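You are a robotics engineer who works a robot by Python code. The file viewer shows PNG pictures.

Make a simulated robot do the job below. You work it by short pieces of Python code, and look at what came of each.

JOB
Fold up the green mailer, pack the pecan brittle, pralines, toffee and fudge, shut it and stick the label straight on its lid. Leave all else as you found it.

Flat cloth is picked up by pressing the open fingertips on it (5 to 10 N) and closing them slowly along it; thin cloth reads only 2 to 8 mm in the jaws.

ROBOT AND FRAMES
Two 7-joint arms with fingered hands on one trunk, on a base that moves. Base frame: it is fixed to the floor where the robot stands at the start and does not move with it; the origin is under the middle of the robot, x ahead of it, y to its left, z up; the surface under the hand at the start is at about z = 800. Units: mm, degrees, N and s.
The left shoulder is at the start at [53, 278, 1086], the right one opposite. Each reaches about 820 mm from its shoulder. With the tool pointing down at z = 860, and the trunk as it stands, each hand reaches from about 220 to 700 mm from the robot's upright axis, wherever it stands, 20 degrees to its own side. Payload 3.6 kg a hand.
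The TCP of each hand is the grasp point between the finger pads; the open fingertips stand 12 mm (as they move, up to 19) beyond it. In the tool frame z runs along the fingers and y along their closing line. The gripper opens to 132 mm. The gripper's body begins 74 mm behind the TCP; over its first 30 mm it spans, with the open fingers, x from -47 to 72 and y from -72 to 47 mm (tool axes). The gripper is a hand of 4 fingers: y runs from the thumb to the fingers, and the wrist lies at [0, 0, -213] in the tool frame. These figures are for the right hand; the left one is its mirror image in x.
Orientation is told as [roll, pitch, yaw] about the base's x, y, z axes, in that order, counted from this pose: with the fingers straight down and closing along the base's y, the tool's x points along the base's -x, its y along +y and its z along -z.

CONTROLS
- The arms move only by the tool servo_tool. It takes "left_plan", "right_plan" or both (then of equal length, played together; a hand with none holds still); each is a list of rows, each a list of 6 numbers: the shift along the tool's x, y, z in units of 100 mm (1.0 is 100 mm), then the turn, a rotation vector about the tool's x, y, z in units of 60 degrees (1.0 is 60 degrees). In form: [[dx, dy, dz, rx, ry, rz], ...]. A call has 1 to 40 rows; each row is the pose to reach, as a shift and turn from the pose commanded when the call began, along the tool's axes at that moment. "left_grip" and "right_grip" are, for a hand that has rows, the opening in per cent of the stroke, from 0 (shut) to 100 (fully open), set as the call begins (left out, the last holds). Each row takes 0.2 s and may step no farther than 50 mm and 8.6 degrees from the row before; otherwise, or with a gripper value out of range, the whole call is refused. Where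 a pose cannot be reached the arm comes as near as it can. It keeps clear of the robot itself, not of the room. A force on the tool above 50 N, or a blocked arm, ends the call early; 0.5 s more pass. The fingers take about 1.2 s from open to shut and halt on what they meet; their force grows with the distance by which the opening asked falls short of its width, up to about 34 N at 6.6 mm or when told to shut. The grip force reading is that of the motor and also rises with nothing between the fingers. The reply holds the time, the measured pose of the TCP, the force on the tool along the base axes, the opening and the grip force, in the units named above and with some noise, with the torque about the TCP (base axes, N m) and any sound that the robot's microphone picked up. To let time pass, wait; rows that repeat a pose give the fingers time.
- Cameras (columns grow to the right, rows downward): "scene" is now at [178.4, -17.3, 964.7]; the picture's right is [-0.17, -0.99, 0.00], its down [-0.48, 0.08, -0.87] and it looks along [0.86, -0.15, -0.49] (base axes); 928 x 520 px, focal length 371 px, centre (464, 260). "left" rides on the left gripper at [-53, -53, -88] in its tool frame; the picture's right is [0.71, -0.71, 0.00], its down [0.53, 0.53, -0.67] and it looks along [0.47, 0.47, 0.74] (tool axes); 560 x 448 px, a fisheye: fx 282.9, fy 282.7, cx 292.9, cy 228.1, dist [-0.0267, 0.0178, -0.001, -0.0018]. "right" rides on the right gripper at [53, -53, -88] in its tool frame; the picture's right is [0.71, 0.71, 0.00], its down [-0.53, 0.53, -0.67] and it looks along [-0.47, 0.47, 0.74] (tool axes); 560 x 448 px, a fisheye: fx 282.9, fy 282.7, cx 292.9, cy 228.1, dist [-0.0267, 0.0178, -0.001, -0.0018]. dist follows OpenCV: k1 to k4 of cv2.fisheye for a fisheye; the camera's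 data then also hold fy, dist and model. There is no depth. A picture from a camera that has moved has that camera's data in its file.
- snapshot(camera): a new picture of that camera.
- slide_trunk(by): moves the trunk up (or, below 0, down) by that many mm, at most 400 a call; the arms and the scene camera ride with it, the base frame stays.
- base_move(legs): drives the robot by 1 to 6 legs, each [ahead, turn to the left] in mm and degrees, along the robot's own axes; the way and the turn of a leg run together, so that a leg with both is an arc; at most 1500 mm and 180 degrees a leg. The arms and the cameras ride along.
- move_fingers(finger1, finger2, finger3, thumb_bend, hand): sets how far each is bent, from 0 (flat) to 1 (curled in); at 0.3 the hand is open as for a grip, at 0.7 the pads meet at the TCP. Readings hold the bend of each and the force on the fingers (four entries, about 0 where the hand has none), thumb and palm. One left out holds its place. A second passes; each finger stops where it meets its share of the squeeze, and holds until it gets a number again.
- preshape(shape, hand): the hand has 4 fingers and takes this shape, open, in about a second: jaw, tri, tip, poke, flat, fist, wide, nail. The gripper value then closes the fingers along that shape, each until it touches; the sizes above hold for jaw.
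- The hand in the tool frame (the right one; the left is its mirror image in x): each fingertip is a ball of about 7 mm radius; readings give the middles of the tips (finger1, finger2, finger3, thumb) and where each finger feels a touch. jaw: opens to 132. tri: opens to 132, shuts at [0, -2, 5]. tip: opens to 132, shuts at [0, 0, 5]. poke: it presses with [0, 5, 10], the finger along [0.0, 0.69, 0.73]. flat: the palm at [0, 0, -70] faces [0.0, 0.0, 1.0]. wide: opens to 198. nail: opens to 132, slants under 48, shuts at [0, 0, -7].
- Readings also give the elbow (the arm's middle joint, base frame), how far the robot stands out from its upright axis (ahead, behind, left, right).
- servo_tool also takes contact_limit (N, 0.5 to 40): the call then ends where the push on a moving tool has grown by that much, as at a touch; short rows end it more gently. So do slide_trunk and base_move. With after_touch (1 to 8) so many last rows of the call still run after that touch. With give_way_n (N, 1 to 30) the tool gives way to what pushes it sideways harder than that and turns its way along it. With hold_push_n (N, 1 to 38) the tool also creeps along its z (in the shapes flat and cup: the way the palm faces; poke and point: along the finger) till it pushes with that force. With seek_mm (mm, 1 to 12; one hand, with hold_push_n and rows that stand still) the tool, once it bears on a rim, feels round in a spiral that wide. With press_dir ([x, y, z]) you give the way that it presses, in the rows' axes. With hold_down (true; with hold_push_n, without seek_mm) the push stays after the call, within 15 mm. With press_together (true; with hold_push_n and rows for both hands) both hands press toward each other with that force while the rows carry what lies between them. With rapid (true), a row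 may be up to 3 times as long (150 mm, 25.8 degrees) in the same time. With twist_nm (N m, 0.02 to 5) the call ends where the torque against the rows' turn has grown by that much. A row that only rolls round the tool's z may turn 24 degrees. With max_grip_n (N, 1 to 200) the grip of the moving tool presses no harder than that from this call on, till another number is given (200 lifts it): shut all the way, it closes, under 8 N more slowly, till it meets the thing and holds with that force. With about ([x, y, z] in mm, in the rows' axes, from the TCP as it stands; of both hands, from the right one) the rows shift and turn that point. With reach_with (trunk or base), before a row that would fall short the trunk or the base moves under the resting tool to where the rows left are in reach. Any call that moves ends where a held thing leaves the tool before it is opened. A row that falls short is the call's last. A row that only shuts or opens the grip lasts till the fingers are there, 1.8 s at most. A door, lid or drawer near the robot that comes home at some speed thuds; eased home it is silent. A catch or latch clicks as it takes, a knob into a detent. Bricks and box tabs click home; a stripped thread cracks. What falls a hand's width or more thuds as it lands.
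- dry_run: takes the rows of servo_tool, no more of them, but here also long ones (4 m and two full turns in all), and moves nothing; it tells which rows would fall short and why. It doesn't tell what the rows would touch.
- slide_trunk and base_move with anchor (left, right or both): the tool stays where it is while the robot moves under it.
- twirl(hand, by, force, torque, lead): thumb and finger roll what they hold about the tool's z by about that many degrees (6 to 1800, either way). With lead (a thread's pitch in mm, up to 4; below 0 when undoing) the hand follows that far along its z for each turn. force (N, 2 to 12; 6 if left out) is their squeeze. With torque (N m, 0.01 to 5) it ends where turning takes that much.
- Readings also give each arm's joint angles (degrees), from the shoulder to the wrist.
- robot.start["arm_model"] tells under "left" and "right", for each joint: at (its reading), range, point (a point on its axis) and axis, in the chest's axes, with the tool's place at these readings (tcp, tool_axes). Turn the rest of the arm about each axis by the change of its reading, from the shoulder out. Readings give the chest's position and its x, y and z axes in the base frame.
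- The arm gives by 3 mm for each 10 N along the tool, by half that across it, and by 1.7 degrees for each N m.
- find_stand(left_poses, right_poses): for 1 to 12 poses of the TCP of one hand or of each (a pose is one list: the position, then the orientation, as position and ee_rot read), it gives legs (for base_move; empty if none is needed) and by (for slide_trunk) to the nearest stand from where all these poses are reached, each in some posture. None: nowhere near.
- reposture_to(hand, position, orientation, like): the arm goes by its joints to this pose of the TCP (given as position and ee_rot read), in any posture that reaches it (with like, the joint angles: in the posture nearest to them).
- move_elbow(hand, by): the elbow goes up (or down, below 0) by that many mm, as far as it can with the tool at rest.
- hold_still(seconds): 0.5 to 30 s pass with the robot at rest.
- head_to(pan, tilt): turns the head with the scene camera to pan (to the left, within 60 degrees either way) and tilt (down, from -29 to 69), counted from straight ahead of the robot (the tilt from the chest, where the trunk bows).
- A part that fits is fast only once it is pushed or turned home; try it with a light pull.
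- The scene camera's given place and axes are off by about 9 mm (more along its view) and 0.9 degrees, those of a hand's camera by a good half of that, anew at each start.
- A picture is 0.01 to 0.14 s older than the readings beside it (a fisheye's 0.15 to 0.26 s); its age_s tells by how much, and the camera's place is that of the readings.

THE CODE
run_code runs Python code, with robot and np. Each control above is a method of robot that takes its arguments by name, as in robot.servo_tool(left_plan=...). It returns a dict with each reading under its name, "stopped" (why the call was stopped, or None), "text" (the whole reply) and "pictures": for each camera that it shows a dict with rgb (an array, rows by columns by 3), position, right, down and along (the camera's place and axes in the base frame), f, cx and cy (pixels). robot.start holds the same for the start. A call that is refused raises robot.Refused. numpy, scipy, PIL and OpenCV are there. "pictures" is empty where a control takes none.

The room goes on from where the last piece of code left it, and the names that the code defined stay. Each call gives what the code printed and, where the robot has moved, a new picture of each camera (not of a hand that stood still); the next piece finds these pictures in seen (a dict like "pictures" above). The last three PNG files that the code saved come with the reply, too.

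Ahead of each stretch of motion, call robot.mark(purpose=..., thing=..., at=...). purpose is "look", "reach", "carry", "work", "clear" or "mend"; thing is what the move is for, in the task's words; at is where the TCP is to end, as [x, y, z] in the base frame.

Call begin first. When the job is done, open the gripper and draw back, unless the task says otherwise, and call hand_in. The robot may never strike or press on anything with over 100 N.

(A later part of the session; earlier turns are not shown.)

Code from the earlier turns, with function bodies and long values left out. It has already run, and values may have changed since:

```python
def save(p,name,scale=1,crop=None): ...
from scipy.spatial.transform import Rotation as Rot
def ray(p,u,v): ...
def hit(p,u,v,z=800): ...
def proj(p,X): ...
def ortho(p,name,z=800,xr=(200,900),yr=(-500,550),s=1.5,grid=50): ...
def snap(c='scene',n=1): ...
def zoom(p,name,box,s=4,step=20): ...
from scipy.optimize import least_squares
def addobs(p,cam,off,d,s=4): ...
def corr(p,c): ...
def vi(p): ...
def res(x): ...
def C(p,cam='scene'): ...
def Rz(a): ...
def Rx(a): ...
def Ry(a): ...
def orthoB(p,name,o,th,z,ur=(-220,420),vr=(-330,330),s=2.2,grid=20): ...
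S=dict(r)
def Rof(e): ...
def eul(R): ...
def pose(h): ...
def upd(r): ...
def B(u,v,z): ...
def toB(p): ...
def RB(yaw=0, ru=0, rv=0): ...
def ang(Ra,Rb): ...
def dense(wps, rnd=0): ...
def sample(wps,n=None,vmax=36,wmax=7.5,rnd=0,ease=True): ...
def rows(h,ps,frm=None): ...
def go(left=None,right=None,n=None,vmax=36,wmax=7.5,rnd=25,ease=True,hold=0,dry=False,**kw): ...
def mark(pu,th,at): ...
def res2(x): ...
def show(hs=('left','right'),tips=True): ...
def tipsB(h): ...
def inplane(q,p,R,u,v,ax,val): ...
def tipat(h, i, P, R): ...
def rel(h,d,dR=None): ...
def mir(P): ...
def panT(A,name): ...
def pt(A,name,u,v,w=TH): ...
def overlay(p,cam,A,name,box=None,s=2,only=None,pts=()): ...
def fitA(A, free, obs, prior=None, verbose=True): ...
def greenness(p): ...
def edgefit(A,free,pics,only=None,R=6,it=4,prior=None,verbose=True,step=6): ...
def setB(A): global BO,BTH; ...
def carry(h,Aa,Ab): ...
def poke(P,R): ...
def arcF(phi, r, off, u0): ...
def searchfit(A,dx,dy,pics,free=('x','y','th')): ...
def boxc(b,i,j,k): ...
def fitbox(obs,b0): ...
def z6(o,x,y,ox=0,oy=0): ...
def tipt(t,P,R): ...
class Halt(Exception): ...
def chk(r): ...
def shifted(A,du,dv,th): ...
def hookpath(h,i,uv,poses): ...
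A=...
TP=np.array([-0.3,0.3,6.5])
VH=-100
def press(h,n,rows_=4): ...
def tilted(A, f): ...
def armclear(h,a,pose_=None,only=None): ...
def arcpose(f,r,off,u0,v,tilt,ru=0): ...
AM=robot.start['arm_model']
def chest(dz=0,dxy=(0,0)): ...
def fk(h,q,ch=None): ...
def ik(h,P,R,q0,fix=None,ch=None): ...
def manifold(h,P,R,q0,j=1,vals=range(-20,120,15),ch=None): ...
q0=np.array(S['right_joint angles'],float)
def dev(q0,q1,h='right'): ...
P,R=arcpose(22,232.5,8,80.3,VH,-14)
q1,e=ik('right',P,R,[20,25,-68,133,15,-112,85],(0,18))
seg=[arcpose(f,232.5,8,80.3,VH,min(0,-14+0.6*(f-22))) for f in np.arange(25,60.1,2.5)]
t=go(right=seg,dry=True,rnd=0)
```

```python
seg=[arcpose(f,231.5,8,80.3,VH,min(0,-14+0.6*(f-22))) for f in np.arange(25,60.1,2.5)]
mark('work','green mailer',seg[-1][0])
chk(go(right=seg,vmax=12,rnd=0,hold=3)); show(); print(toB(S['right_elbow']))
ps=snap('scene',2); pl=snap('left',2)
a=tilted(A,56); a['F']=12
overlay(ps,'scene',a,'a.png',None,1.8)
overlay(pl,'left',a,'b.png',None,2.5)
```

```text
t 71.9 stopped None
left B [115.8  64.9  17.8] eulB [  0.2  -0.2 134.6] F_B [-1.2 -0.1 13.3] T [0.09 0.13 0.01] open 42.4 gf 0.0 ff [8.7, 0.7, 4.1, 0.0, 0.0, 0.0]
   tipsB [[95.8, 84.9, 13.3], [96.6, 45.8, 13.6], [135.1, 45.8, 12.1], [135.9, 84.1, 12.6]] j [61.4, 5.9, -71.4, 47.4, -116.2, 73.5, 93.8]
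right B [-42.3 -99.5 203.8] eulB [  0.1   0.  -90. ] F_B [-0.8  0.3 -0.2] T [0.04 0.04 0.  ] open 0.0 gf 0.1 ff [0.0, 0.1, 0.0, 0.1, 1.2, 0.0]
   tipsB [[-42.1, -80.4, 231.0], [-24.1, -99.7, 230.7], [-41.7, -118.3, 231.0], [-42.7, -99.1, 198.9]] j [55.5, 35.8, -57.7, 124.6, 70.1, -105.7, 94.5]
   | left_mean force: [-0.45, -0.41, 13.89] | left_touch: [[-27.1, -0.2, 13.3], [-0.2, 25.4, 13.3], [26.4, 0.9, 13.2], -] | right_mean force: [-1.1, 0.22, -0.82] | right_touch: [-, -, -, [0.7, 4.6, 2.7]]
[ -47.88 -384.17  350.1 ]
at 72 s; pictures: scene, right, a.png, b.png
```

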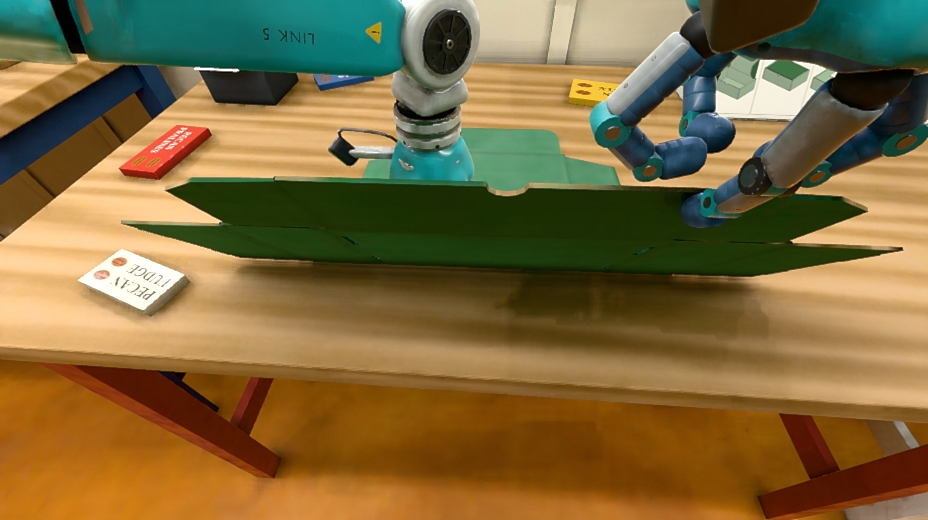

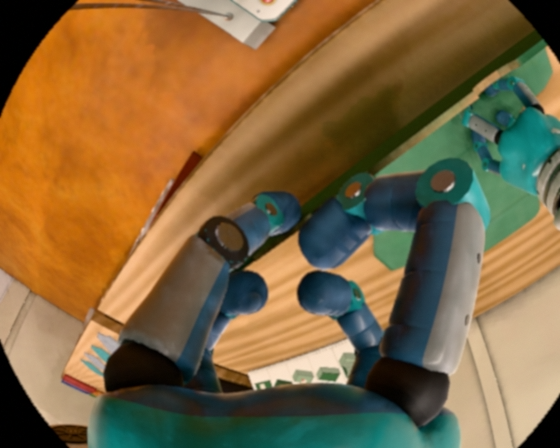

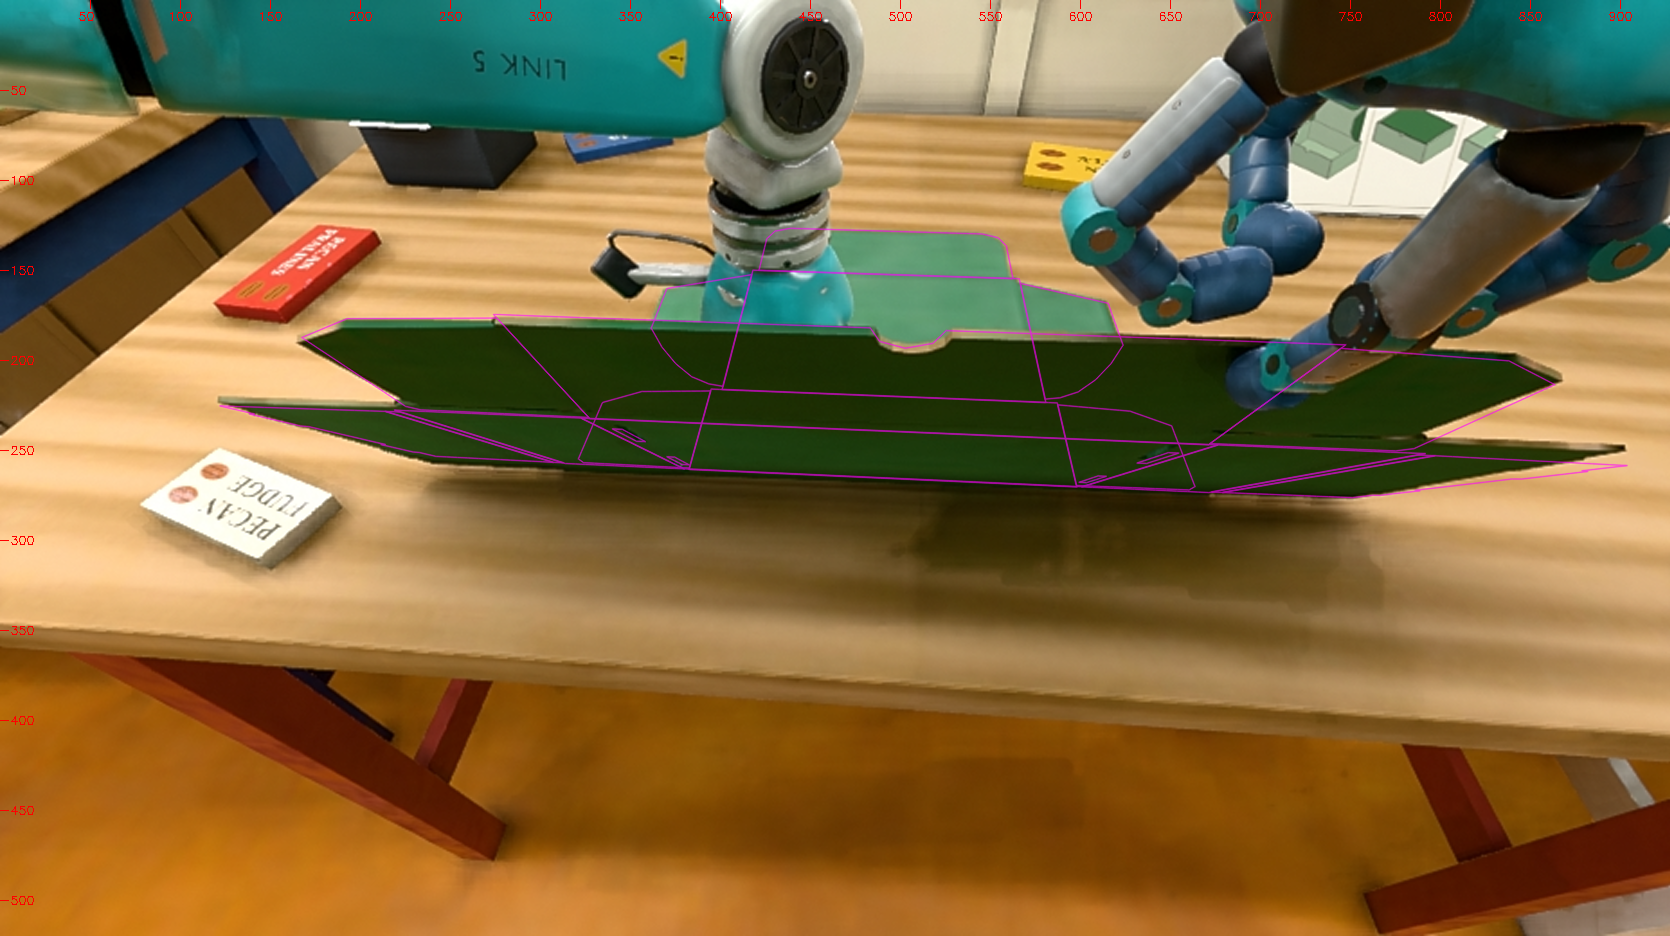

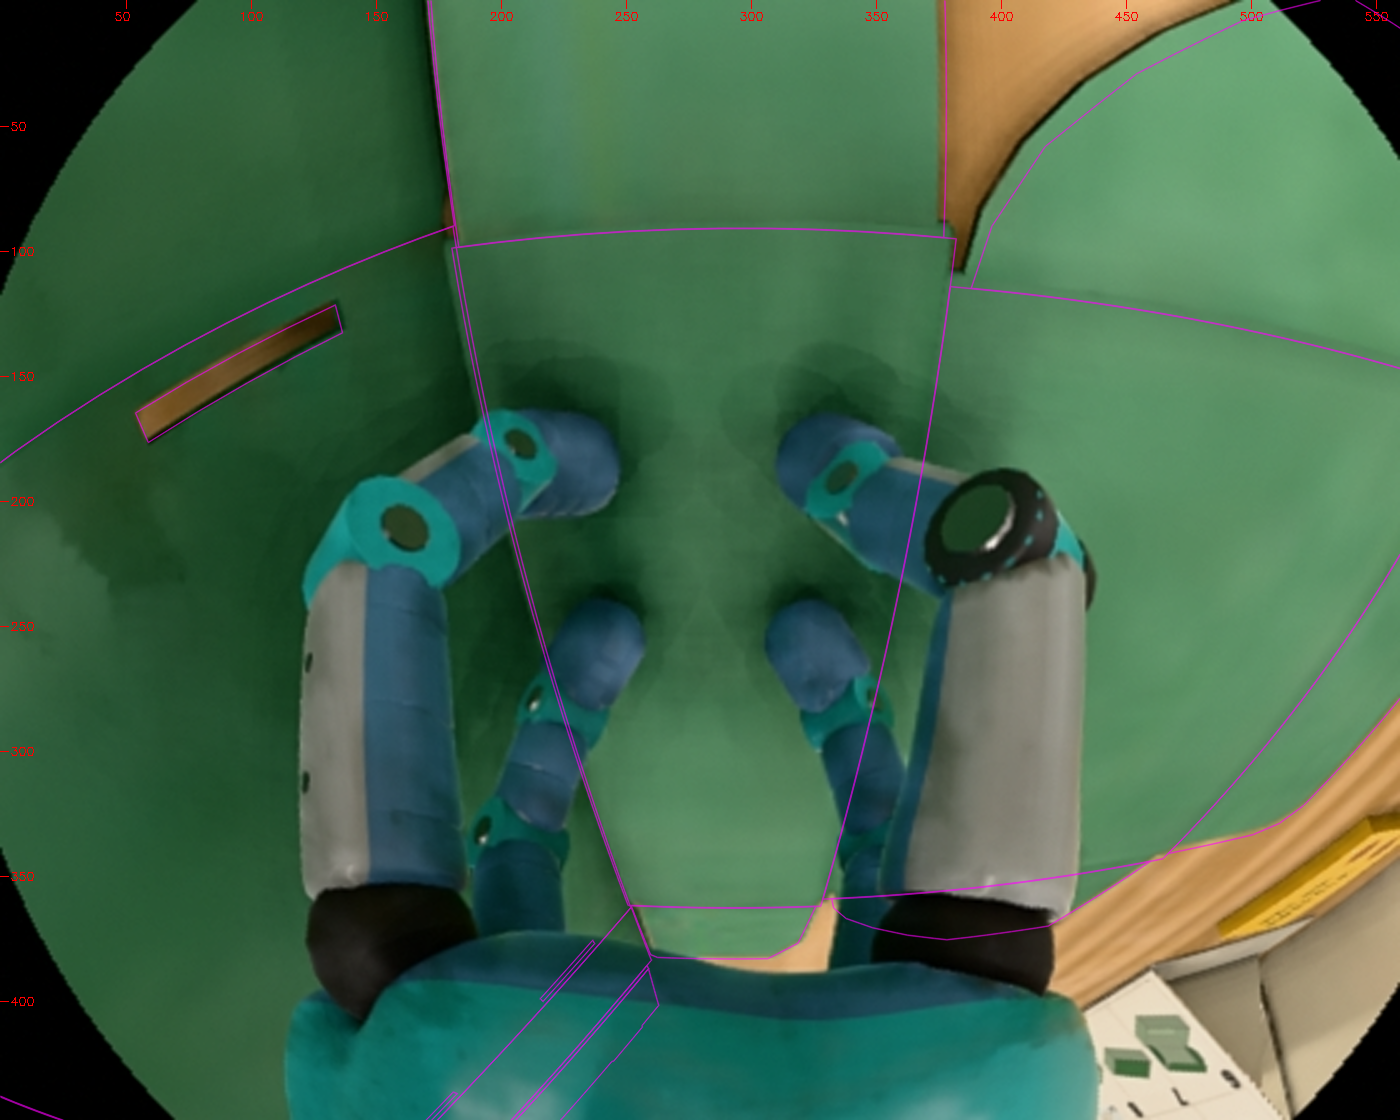

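```python
seg=[arcpose(f,232.5,8,80.3,VH+(60-f)*0.4,min(0,-14+0.6*(f-22))) for f in np.arange(57.5,29.9,-2.5)]
mark('work','green mailer',seg[-1][0])
chk(go(right=seg,vmax=20,rnd=0,hold=2)); show()
ps=snap('scene',2); pl=snap('left',2)
def fitf(A,f0,F0,obs,free=('f','F')):
    def mk(x):
        d=dict(f=f0,F=F0); d.update(zip(free,x)); a=tilted(A,d.pop('f')); a.update(d); return a
    s=least_squares(lambda x:np.concatenate([proj(C(p,c),pt(mk(x),k,u,v))-[px,py] for p,c,k,u,v,px,py in obs]),[dict(f=f0,F=F0).get(k,0) for k in free]); print(s.x,s.fun); return mk(s.x)
overlay(ps,'scene',tilted(A,36),'a.png',None,1.8)
```

```text
t 74.2 stopped None
left B [115.4  65.   17.8] eulB [  0.2  -0.3 134.6] F_B [-2.   0.4 13.4] T [ 0.05  0.12 -0.01] open 41.6 gf 0.1 ff [6.6, 2.7, 3.3, 0.1, 1.3, 0.0]
   tipsB [[95.4, 85.0, 13.3], [95.2, 45.1, 11.8], [134.7, 46.0, 12.1], [135.6, 84.3, 12.6]] j [61.3, 5.8, -71.5, 47.2, -116.3, 73.3, 93.7]
right B [-126.5  -87.2  116.7] eulB [  8.8   0.  -90. ] F_B [-0.2  0.1  0.5] T [-0.02 -0.01  0.01] open 0.0 gf 0.0 ff [0.0, 0.0, 0.0, 0.0, 0.2, 0.0]
   tipsB [[-130.4, -68.1, 143.6], [-112.6, -87.4, 146.1], [-130.1, -106.0, 143.7], [-127.6, -87.0, 111.6]] j [51.1, 30.3, -82.1, 133.8, 44.8, -101.0, 112.5]
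   | left_mean force: [-1.58, 0.5, 14.08] | left_touch: [[-26.9, 0.4, 12.7], [0.1, 27.5, 12.3], [27.2, -0.5, 12.9], [0.3, -30.2, 13.0]] | right_mean force: [0.0, 0.1, -0.72]
at 74 s; pictures: scene, right, a.png
```

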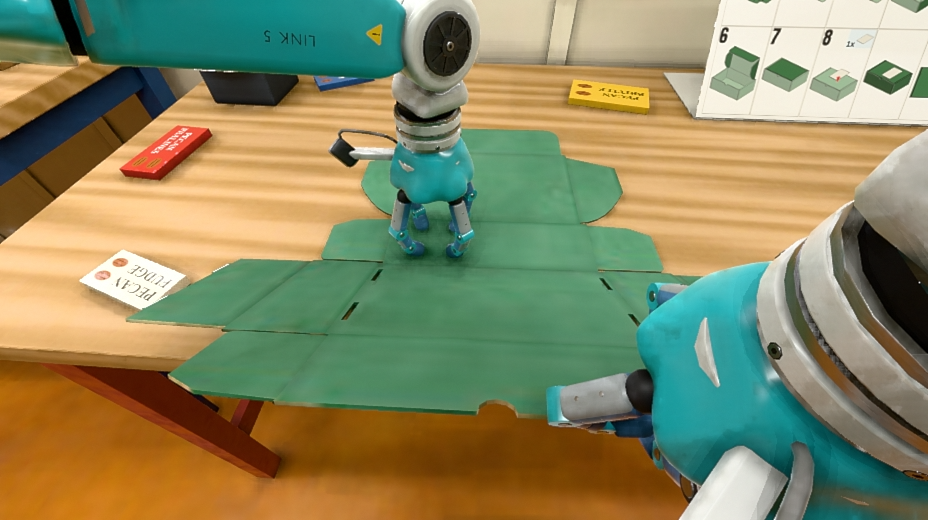

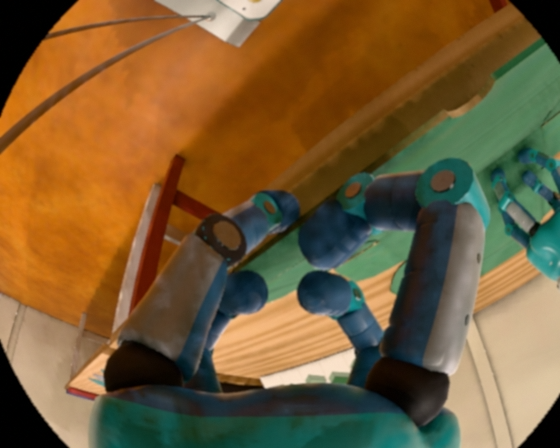

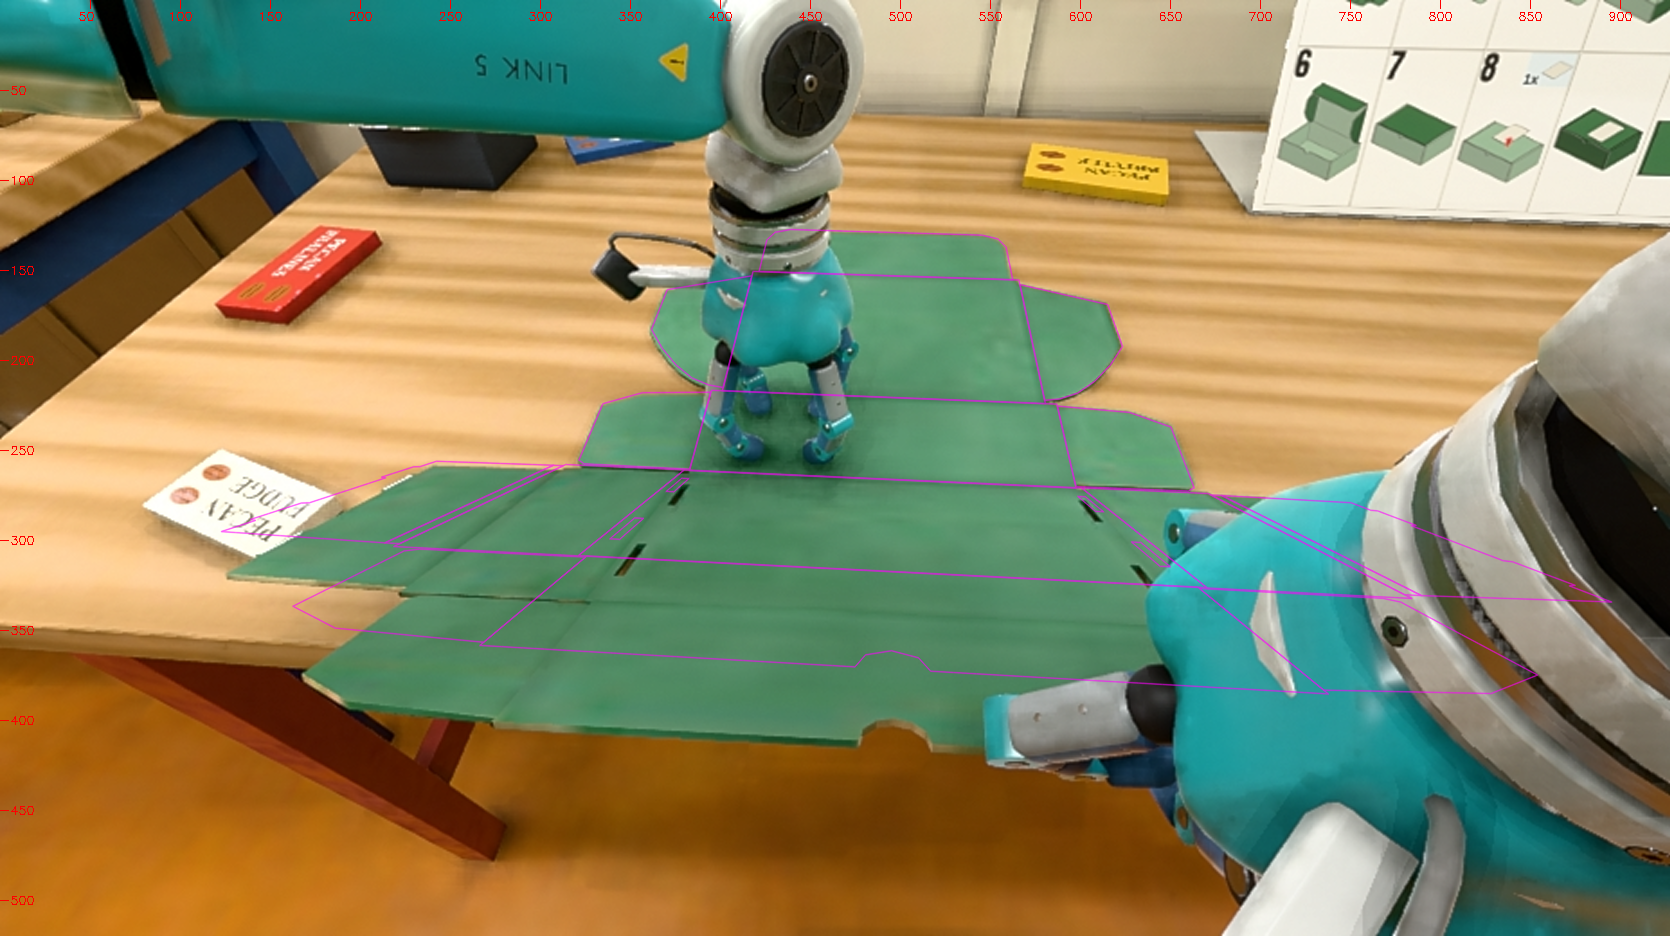

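```python
def play(left=None,right=None,**kw):
    PS={h:w for h,w in(('left',left),('right',right)) if w is not None}
    N=max(len(w) for w in PS.values()); PS={h:list(w)+[w[-1]]*(N-len(w)) for h,w in PS.items()}
    k=int(np.ceil(N/40)); m=int(np.ceil(N/k)); frm={h:pose(h) for h in PS}
    for i in range(0,N,m):
        r=upd(robot.servo_tool(**{h+'_plan':rows(h,ps[i:i+m],frm[h]) for h,ps in PS.items()},**kw))
        frm={h:ps[min(i+m,N)-1] for h,ps in PS.items()}
        if r['stopped']: break
    return r
VH=-75
Rs=sample([pose('right')]+[arcpose(f,232.5,8,80.3,-87+(30-f)*0.39,-28+0.63*f) for f in np.arange(27.5,-1.1,-1.5)],n=11)
Ls=sample([pose('left'),(B(112,65,58),RB(135)),(B(0,65,52),RB(135)),(B(0,65,18),RB(135))],n=15,rnd=18)
mark('reach','green mailer',Ls[-1][0])
chk(play(left=Ls,right=Rs)); press('left',24); show()
ps=snap('scene',2); pr=snap('right',2); pl=snap('left',2)
a=dict(A,Bk=22)
overlay(ps,'scene',a,'a.png',None,1.8)
overlay(pr,'right',a,'b.png',None,2.5)
```

```text
t 79.0 stopped None
left B [-0.8 64.1 15.6] eulB [  0.    0.1 134.9] F_B [-3.3  4.  26.1] T [0.04 0.35 0.02] open 43.1 gf 0.0 ff [13.3, 7.7, 5.2, 0.1, 0.1, 0.0]
   tipsB [[-20.9, 84.0, 11.0], [-19.6, 45.2, 10.5], [18.2, 44.7, 10.3], [19.3, 83.5, 10.5]] j [52.9, 17.5, -77.0, 84.4, -124.8, 79.8, 118.4]
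right B [-154.6  -74.8   -4. ] eulB [ 28.7   0.1 -90.3] F_B [ 0.4 -0.3  0.1] T [ 0.03 -0.    0.03] open 0.0 gf 0.0 ff [0.0, 0.0, 0.1, 0.0, 0.1, 0.0]
   tipsB [[-167.3, -55.7, 20.0], [-151.5, -75.1, 28.3], [-167.2, -93.6, 20.1], [-153.9, -74.6, -9.2]] j [41.5, 18.7, -107.7, 116.8, 6.5, -99.2, 123.1]
   | left_mean force: [-2.43, 4.14, 23.39] | left_touch: [[-28.9, -0.5, 12.7], [-0.1, 26.2, 12.5], [25.6, -0.4, 12.9], -] | right_mean force: [0.28, 0.15, -0.23]
at 79 s; pictures: scene, right, left, a.png, b.png
```

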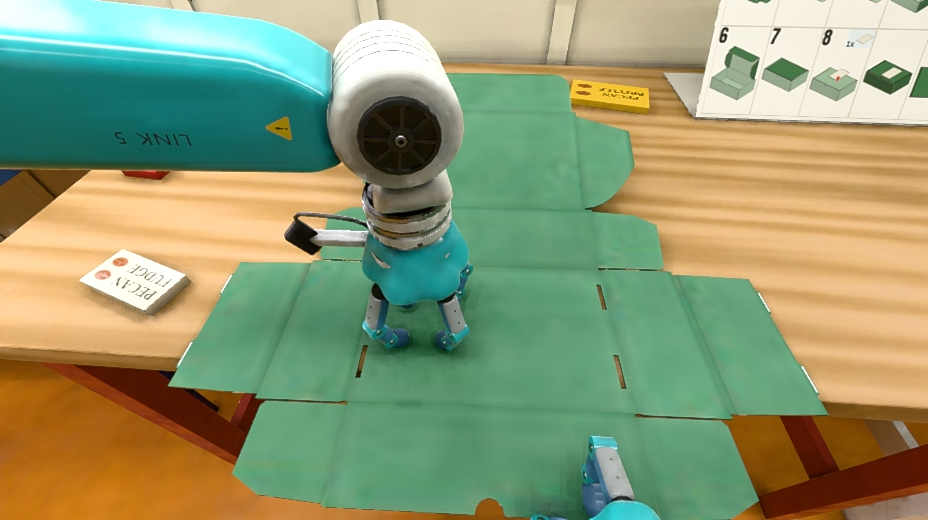

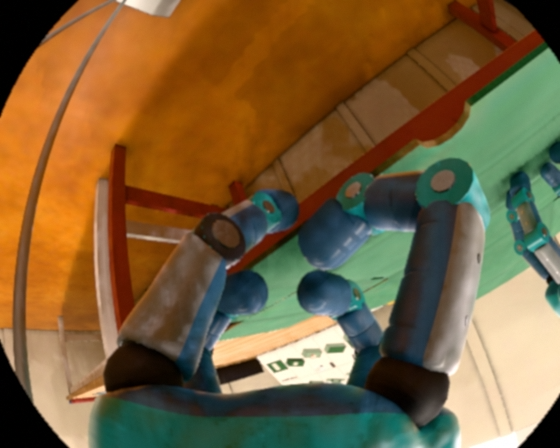

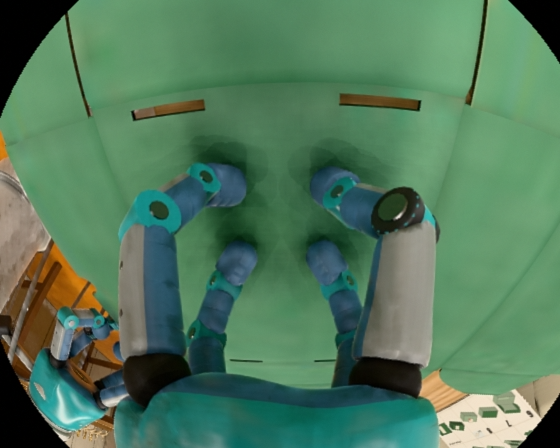

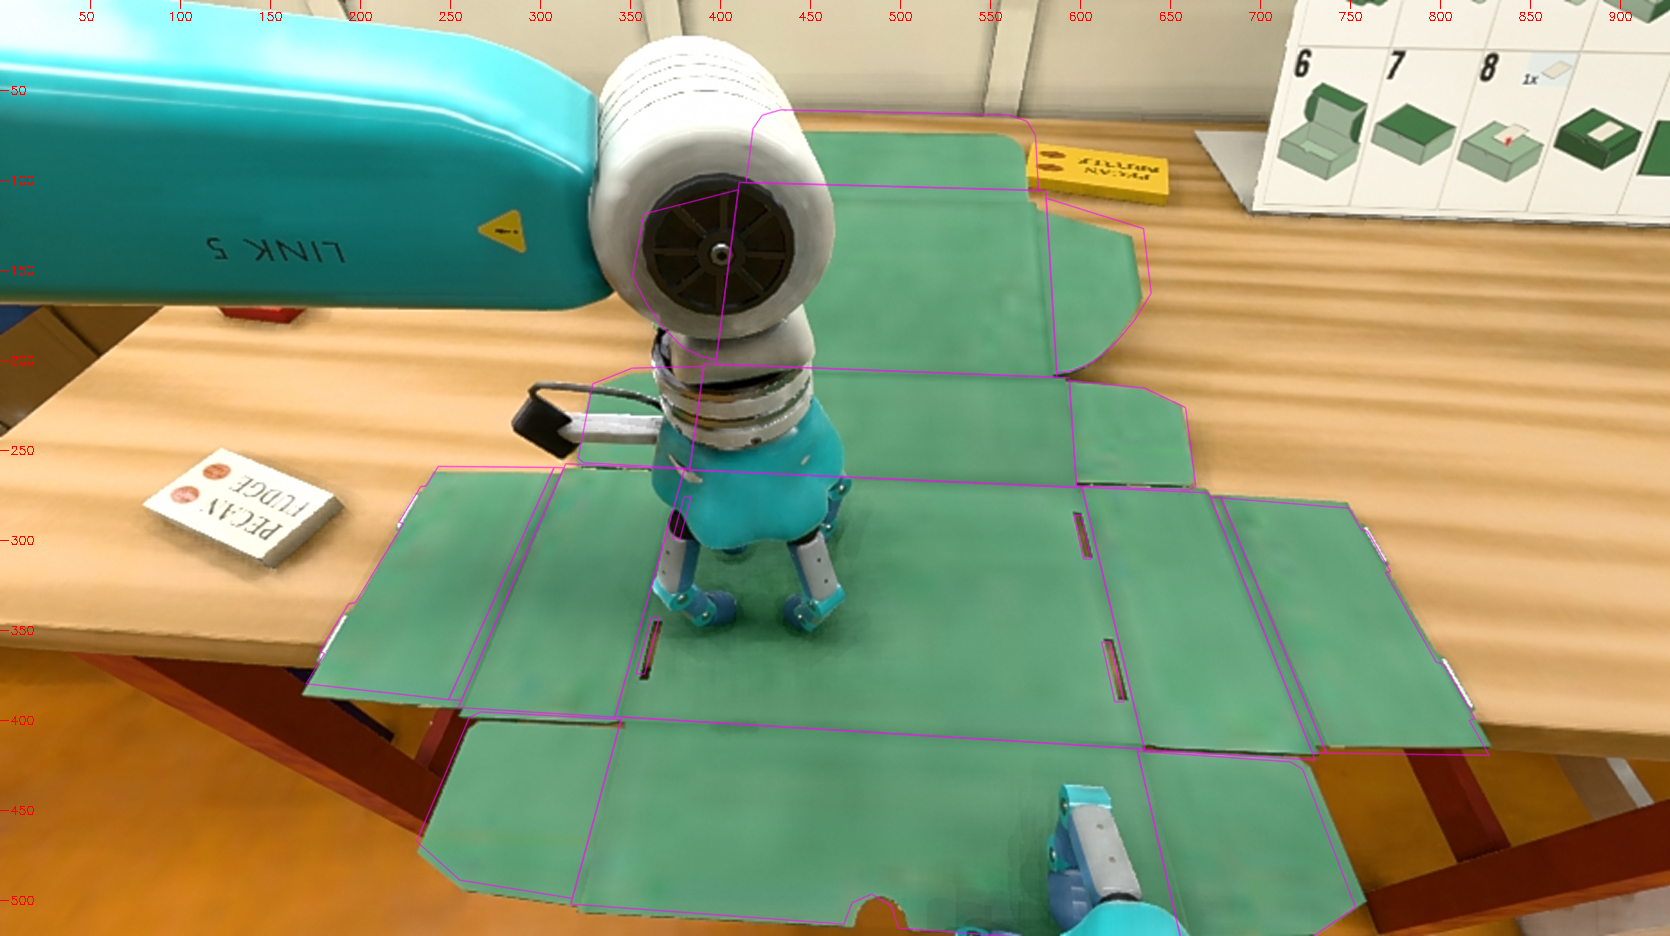

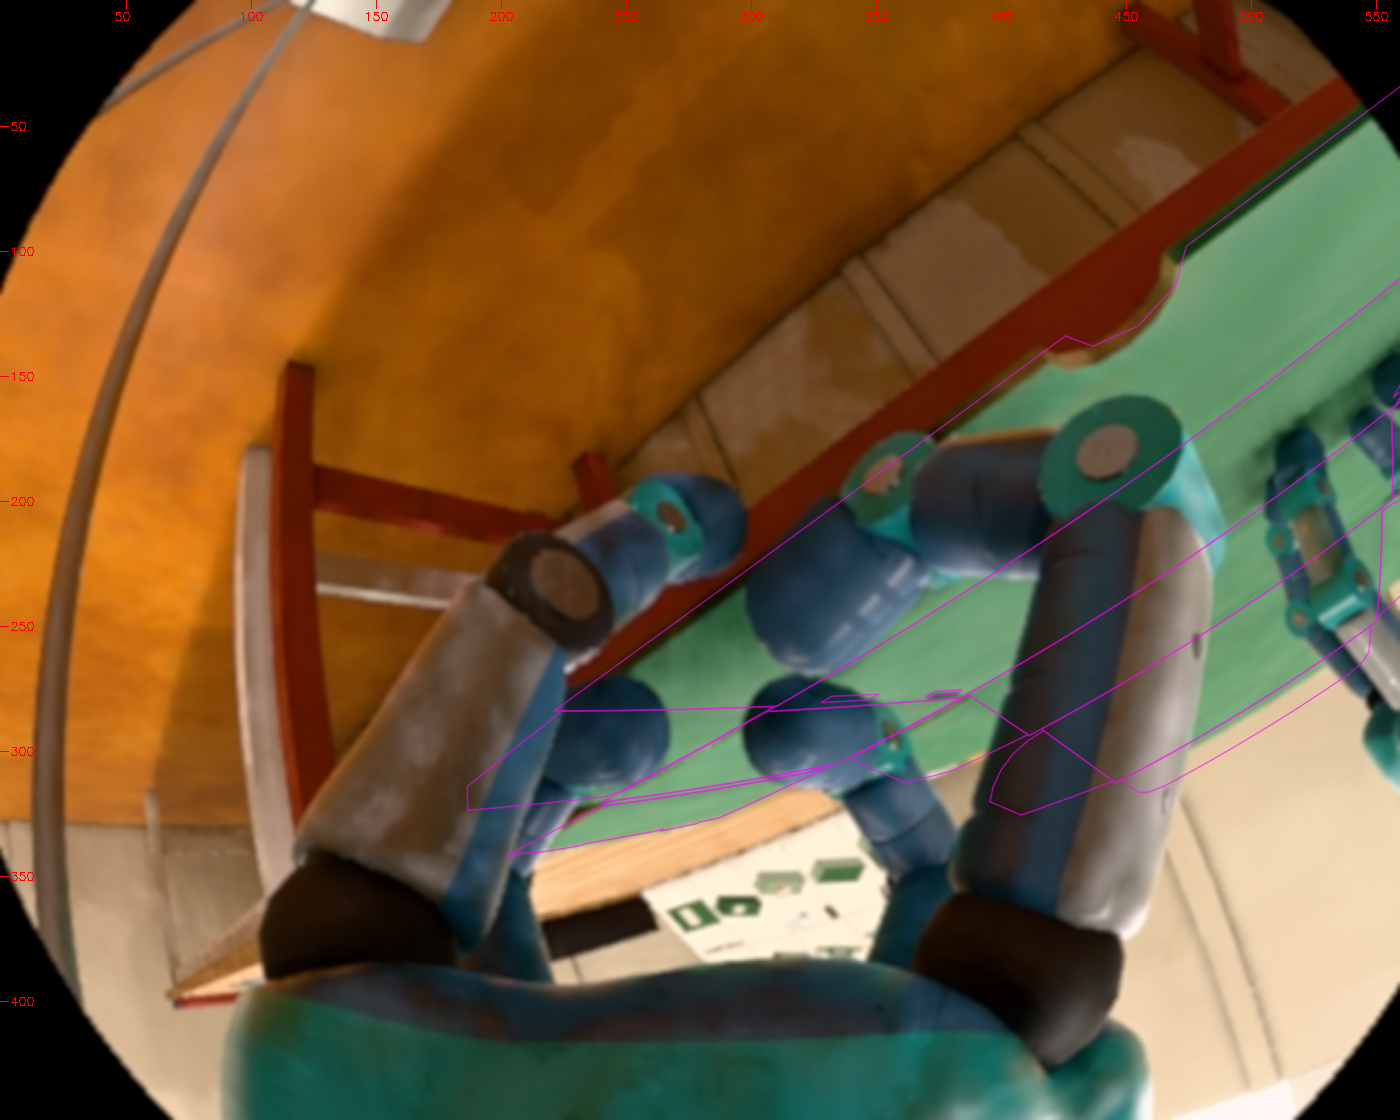

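```python
a=dict(A,Bk=21,lid=-3)
a1=edgefit(a,['x','y','th','Bk','lid'],[(ps,'scene')],R=8)
a2=edgefit(a1,['x','y','th'],[(pr,'right')],R=8)
a3=edgefit(a1,['x','y','th'],[(pl,'left')],R=8)
def slotobs(p,cam,L): return [(p,cam,'base',u,v,x,y) for u,v,x,y in L]
a4=fitA(a1,['x','y','th'],slotobs(pl,'left',[(-42,120,169.5,109.5),(42,120,380,101),(-42,-120,246,360.5),(-81,123.3,90,116),(81,123.3,469,104)]))
A=edgefit(a1,['x','y','th','Bk','lid','F'],[(ps,'scene'),(pr,'right'),(pl,'left')],R=6); setB(A)
overlay(pr,'right',A,'b.png',None,2.5); overlay(pl,'left',A,'a.png',None,2.5); show()
segF=[arcpose(f,72.5,8,-80.3,VH,min(0,-28+0.5*f)) for f in np.arange(0,125.1,5)]
print(go(right=segF,dry=True,rnd=0))
```

```text
{'x': 258.1, 'y': -59.9, 'th': -10.7, 'Bk': 20.8, 'lid': -2.9} n {'Bk': 0, 'F': 17, 'IL': 42, 'IR': 45, 'SL': 9, 'SR': 4, 'TL': 0, 'TR': 0, 'base': 0, 'dL': 0, 'dR': 34, 'eBL': 10, 'eBR': 21, 'eFL': 21, 'eFR': 12, 'lid': 3, 'tuck': 38} med 0.31
{'x': 258.0, 'y': -64.0, 'th': -10.1} n {'Bk': 0, 'F': 14, 'IL': 0, 'IR': 25, 'SL': 0, 'SR': 0, 'TL': 0, 'TR': 0, 'base': 0, 'dL': 4, 'dR': 0, 'eBL': 0, 'eBR': 6, 'eFL': 0, 'eFR': 0, 'lid': 1, 'tuck': 22} med 0.33
{'x': 259.8, 'y': -41.6, 'th': -12.0} n {'Bk': 1, 'F': 20, 'IL': 0, 'IR': 0, 'SL': 0, 'SR': 2, 'TL': 0, 'TR': 0, 'base': 0, 'dL': 0, 'dR': 30, 'eBL': 0, 'eBR': 5, 'eFL': 0, 'eFR': 0, 'lid': 5, 'tuck': 1} med 0.7
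{'x': 259.6, 'y': -59.2, 'th': -10.7} res [-5.8 -0.6  3.  -0.3 -0.   1.9 -1.5  1.5  0.7  0.9]
{'x': 258.1, 'y': -60.1, 'th': -10.7, 'Bk': 19.6, 'lid': -1.3, 'F': 0.1} n {'Bk': 1, 'F': 55, 'IL': 42, 'IR': 69, 'SL': 9, 'SR': 7, 'TL': 0, 'TR': 0, 'base': 1, 'dL': 4, 'dR': 63, 'eBL': 11, 'eBR': 32, 'eFL': 22, 'eFR': 13, 'lid': 10, 'tuck': 62} med 0.43
t 79.0 stopped None
left B [ 1.  65.7 15.6] eulB [  0.    0.1 133.9] F_B [-3.2  4.1 26.1] T [0.05 0.34 0.02] open 43.1 gf 0.0 ff [13.3, 7.7, 5.2, 0.1, 0.1, 0.0]
   tipsB [[-18.8, 85.9, 11.0], [-18.2, 47.1, 10.5], [19.6, 46.0, 10.3], [21.4, 84.7, 10.5]] j [52.9, 17.5, -77.0, 84.4, -124.8, 79.8, 118.4]
right B [-155.1  -70.7   -4. ] eulB [ 28.7   0.1 -91.3] F_B [ 0.4 -0.3  0.1] T [ 0.03 -0.    0.03] open 0.0 gf 0.0 ff [0.0, 0.0, 0.1, 0.0, 0.1, 0.0]
   tipsB [[-167.6, -51.3, 20.0], [-152.1, -71.0, 28.3], [-168.1, -89.2, 20.1], [-154.4, -70.5, -9.2]] j [41.5, 18.7, -107.7, 116.8, 6.5, -99.2, 123.1]
   | left_mean force: [-2.43, 4.14, 23.39] | left_touch: [[-28.9, -0.5, 12.7], [-0.1, 26.2, 12.5], [25.6, -0.4, 12.9], -] | right_mean force: [0.28, 0.15, -0.23]
every row is in reach
right fingertips at the last pose, as now bent (base frame): [[203.0, -106.0, 896.0], [218.0, -128.0, 896.0], [196.0, -144.0, 896.0], [198.0, -125.0, 864.0]]
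at 79 s; pictures: scene, b.png, a.png
```

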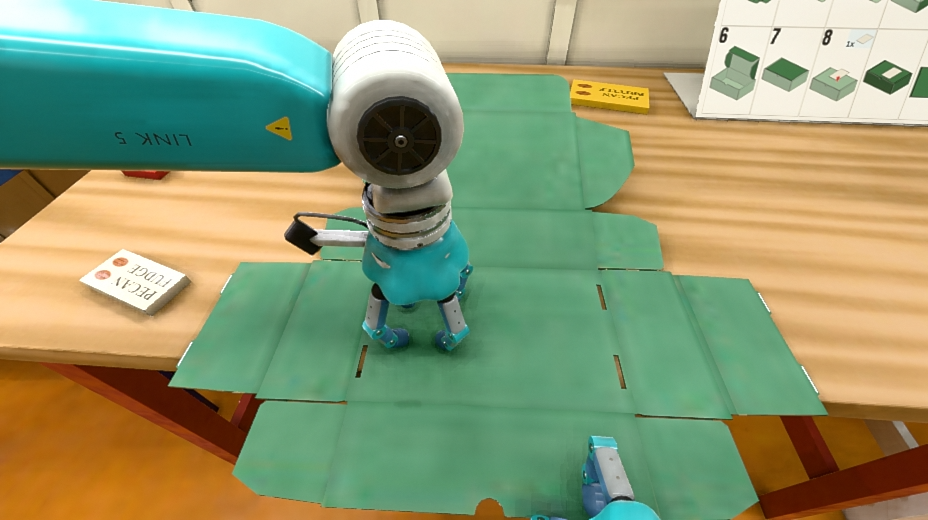

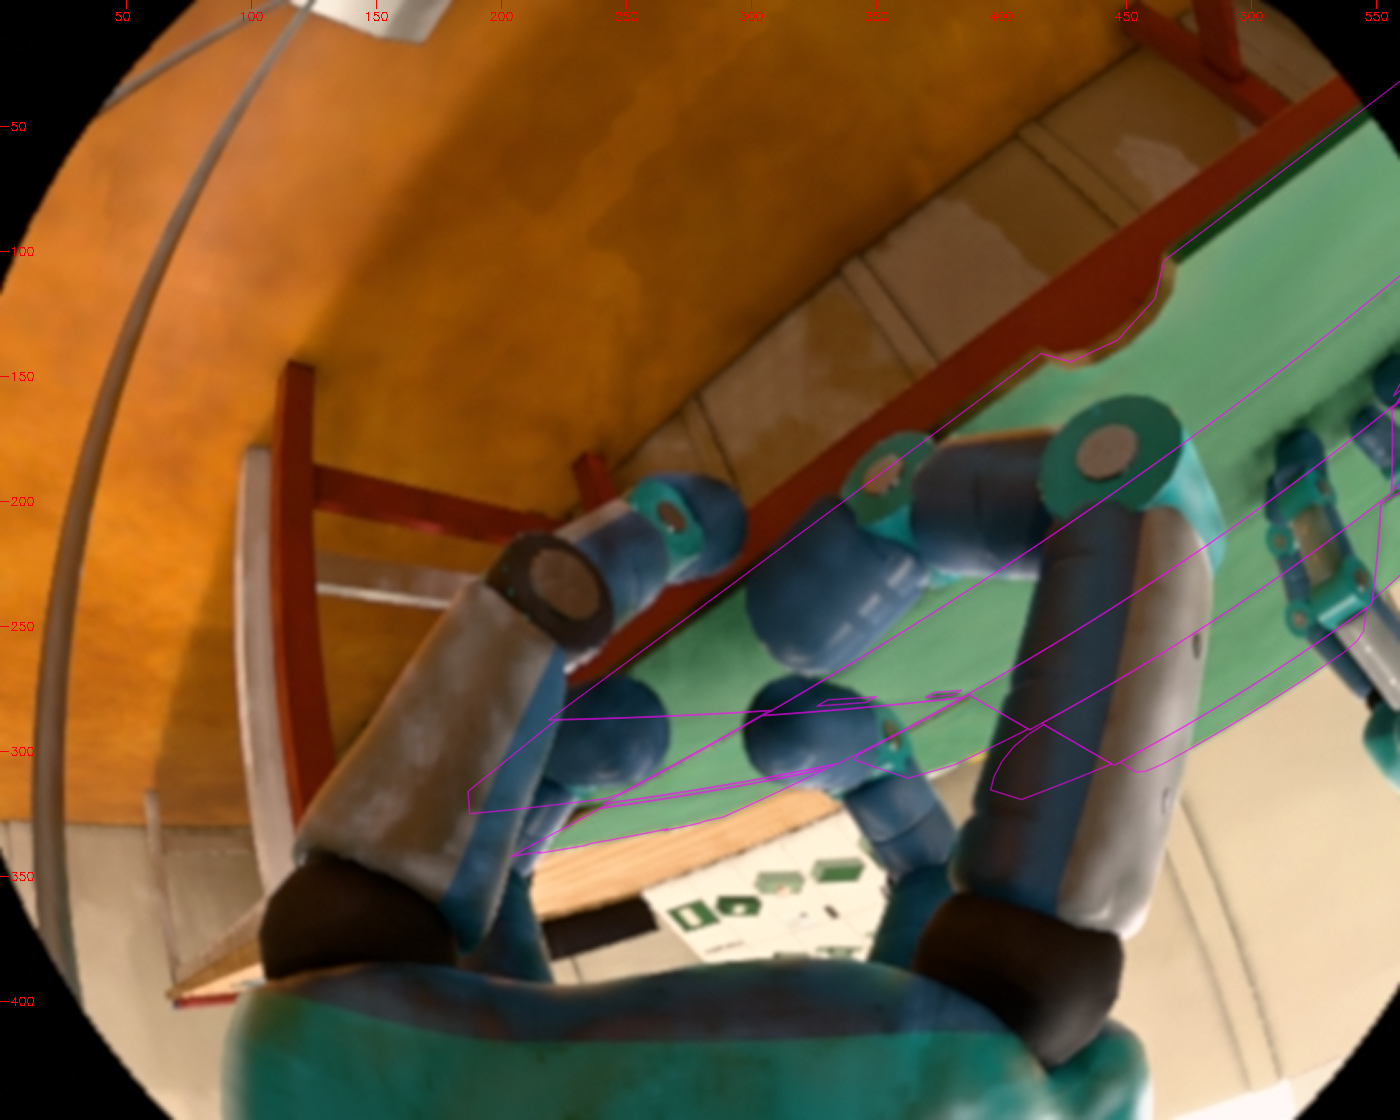

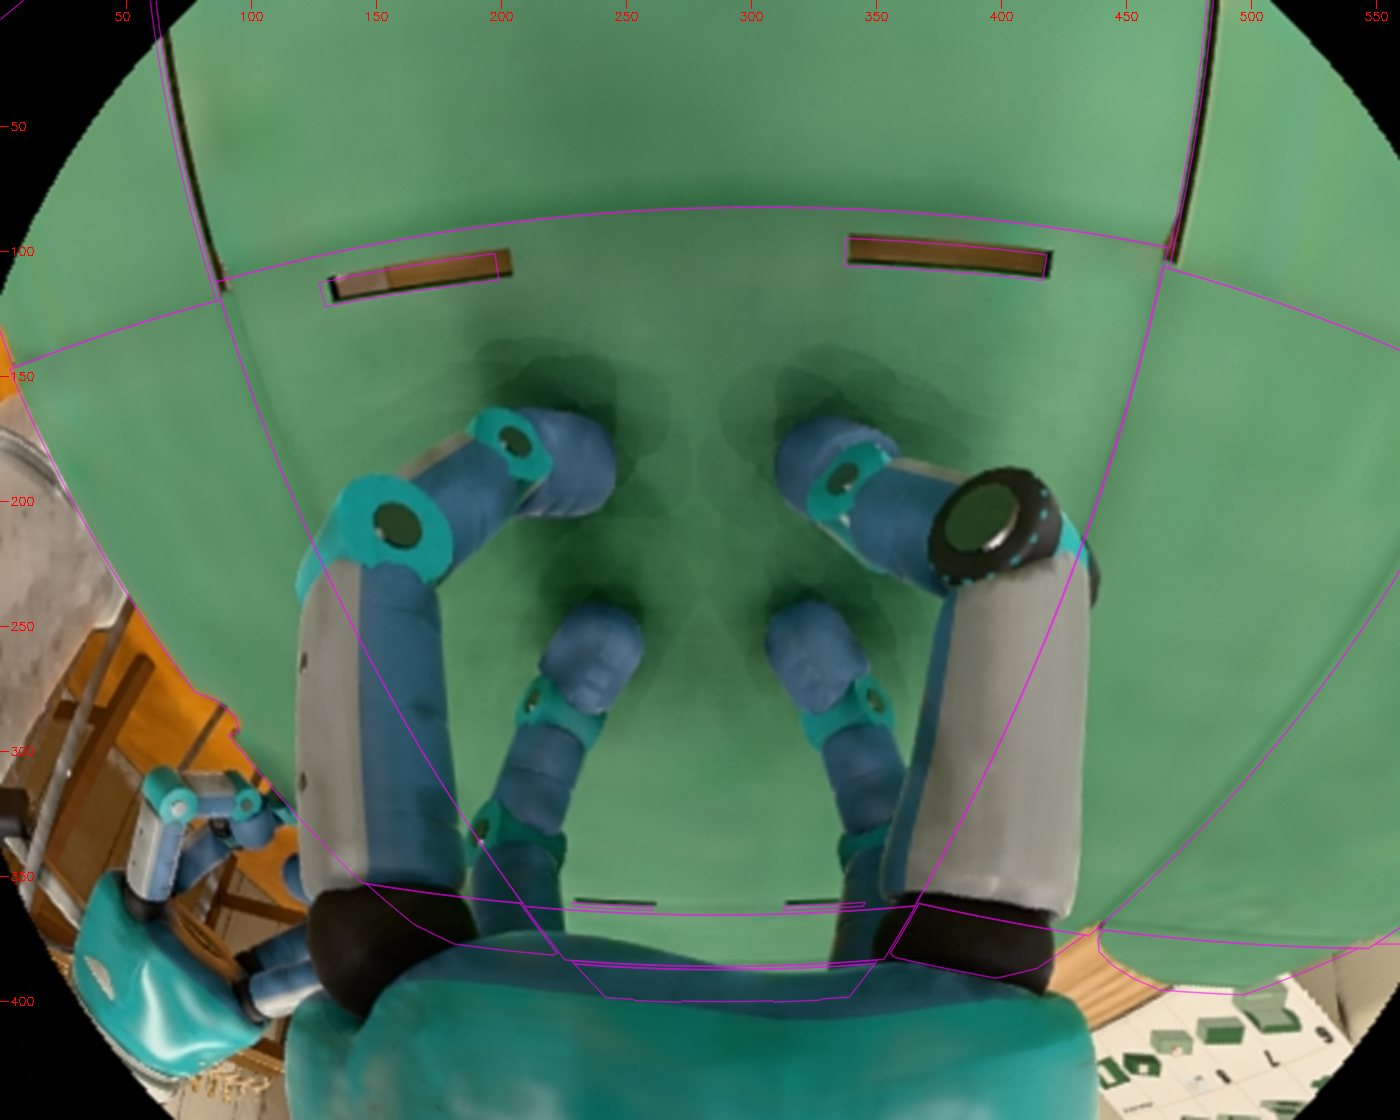

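```python
A=shifted(A,1.2,0,A['th']); setB(A)
mark('reach','green mailer',B(36,62,15))
chk(go(left=[rel('left',(1,0,14)),(B(36,62,29),RB(135)),(B(36,62,21),RB(135))],rnd=6,vmax=20))
press('left',24,4)
VH=-71
segF=[arcpose(f,71.5,7.5,-80.3,VH,min(0,-28+0.5*f)) for f in np.arange(0,124.1,4)]
mark('work','front wall of the mailer',segF[-1][0])
chk(go(right=segF,vmax=8,rnd=0,hold=3)); show()
def ballang(h,u0,off=7.7):
    t=tipsB(h)[3]; d=np.array([u0-t[0],t[2]-0.75]); r=np.linalg.norm(d); return np.degrees(np.arctan2(d[1],d[0])+np.arcsin(off/r)),np.sqrt(r*r-off*off)
print(ballang('right',-80.3))
ps=snap('scene',2); pr=snap('right',2); pl=snap('left',2)
a=edgefit(dict(A,F=121),['F'],[(ps,'scene')],R=10,only=['F','eFL','eFR'])
overlay(ps,'scene',a,'a.png',None,1.8); overlay(pl,'left',a,'b.png',None,2.5)
```

```text
t 87.3 stopped None
left B [37.4 59.4 16.3] eulB [  0.5  -0.1 135.3] F_B [ 1.6 -0.2 22.6] T [-0.   0.4  0. ] open 41.9 gf 0.1 ff [11.6, 11.1, 0.0, 0.0, 0.0, 0.0]
   tipsB [[16.6, 80.0, 10.3], [17.4, 39.1, 10.2], [56.5, 40.3, 11.0], [57.3, 78.5, 11.2]] j [55.3, 14.3, -75.0, 74.3, -122.0, 78.2, 113.0]
right B [-48.3 -72.4  71.6] eulB [  0.2   0.2 -89.5] F_B [-2.9 -0.   0.4] T [-0.03  0.01  0.  ] open 0.0 gf 0.1 ff [0.0, 0.0, 0.0, 0.0, 3.0, 0.0]
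   tipsB [[-48.4, -53.4, 98.9], [-30.2, -72.6, 98.6], [-47.7, -91.3, 98.7], [-48.7, -72.9, 66.3]] j [55.0, 31.6, -80.2, 111.0, 57.5, -84.0, 92.7]
   | left_mean force: [1.42, -1.32, 23.06] | left_touch: [[-28.2, -1.8, 12.9], [-0.5, 29.3, 13.6], -, -] | right_mean force: [-3.28, 0.47, 0.19] | right_touch: [-, -, -, [0.1, 4.8, 6.6]]
(np.float64(121.81376212059227), np.float64(72.35849001174847))
{'F': 122.7} n {'F': 41, 'eFL': 3, 'eFR': 13} med 1.06
at 87 s; pictures: scene, right, left, a.png, b.png
```

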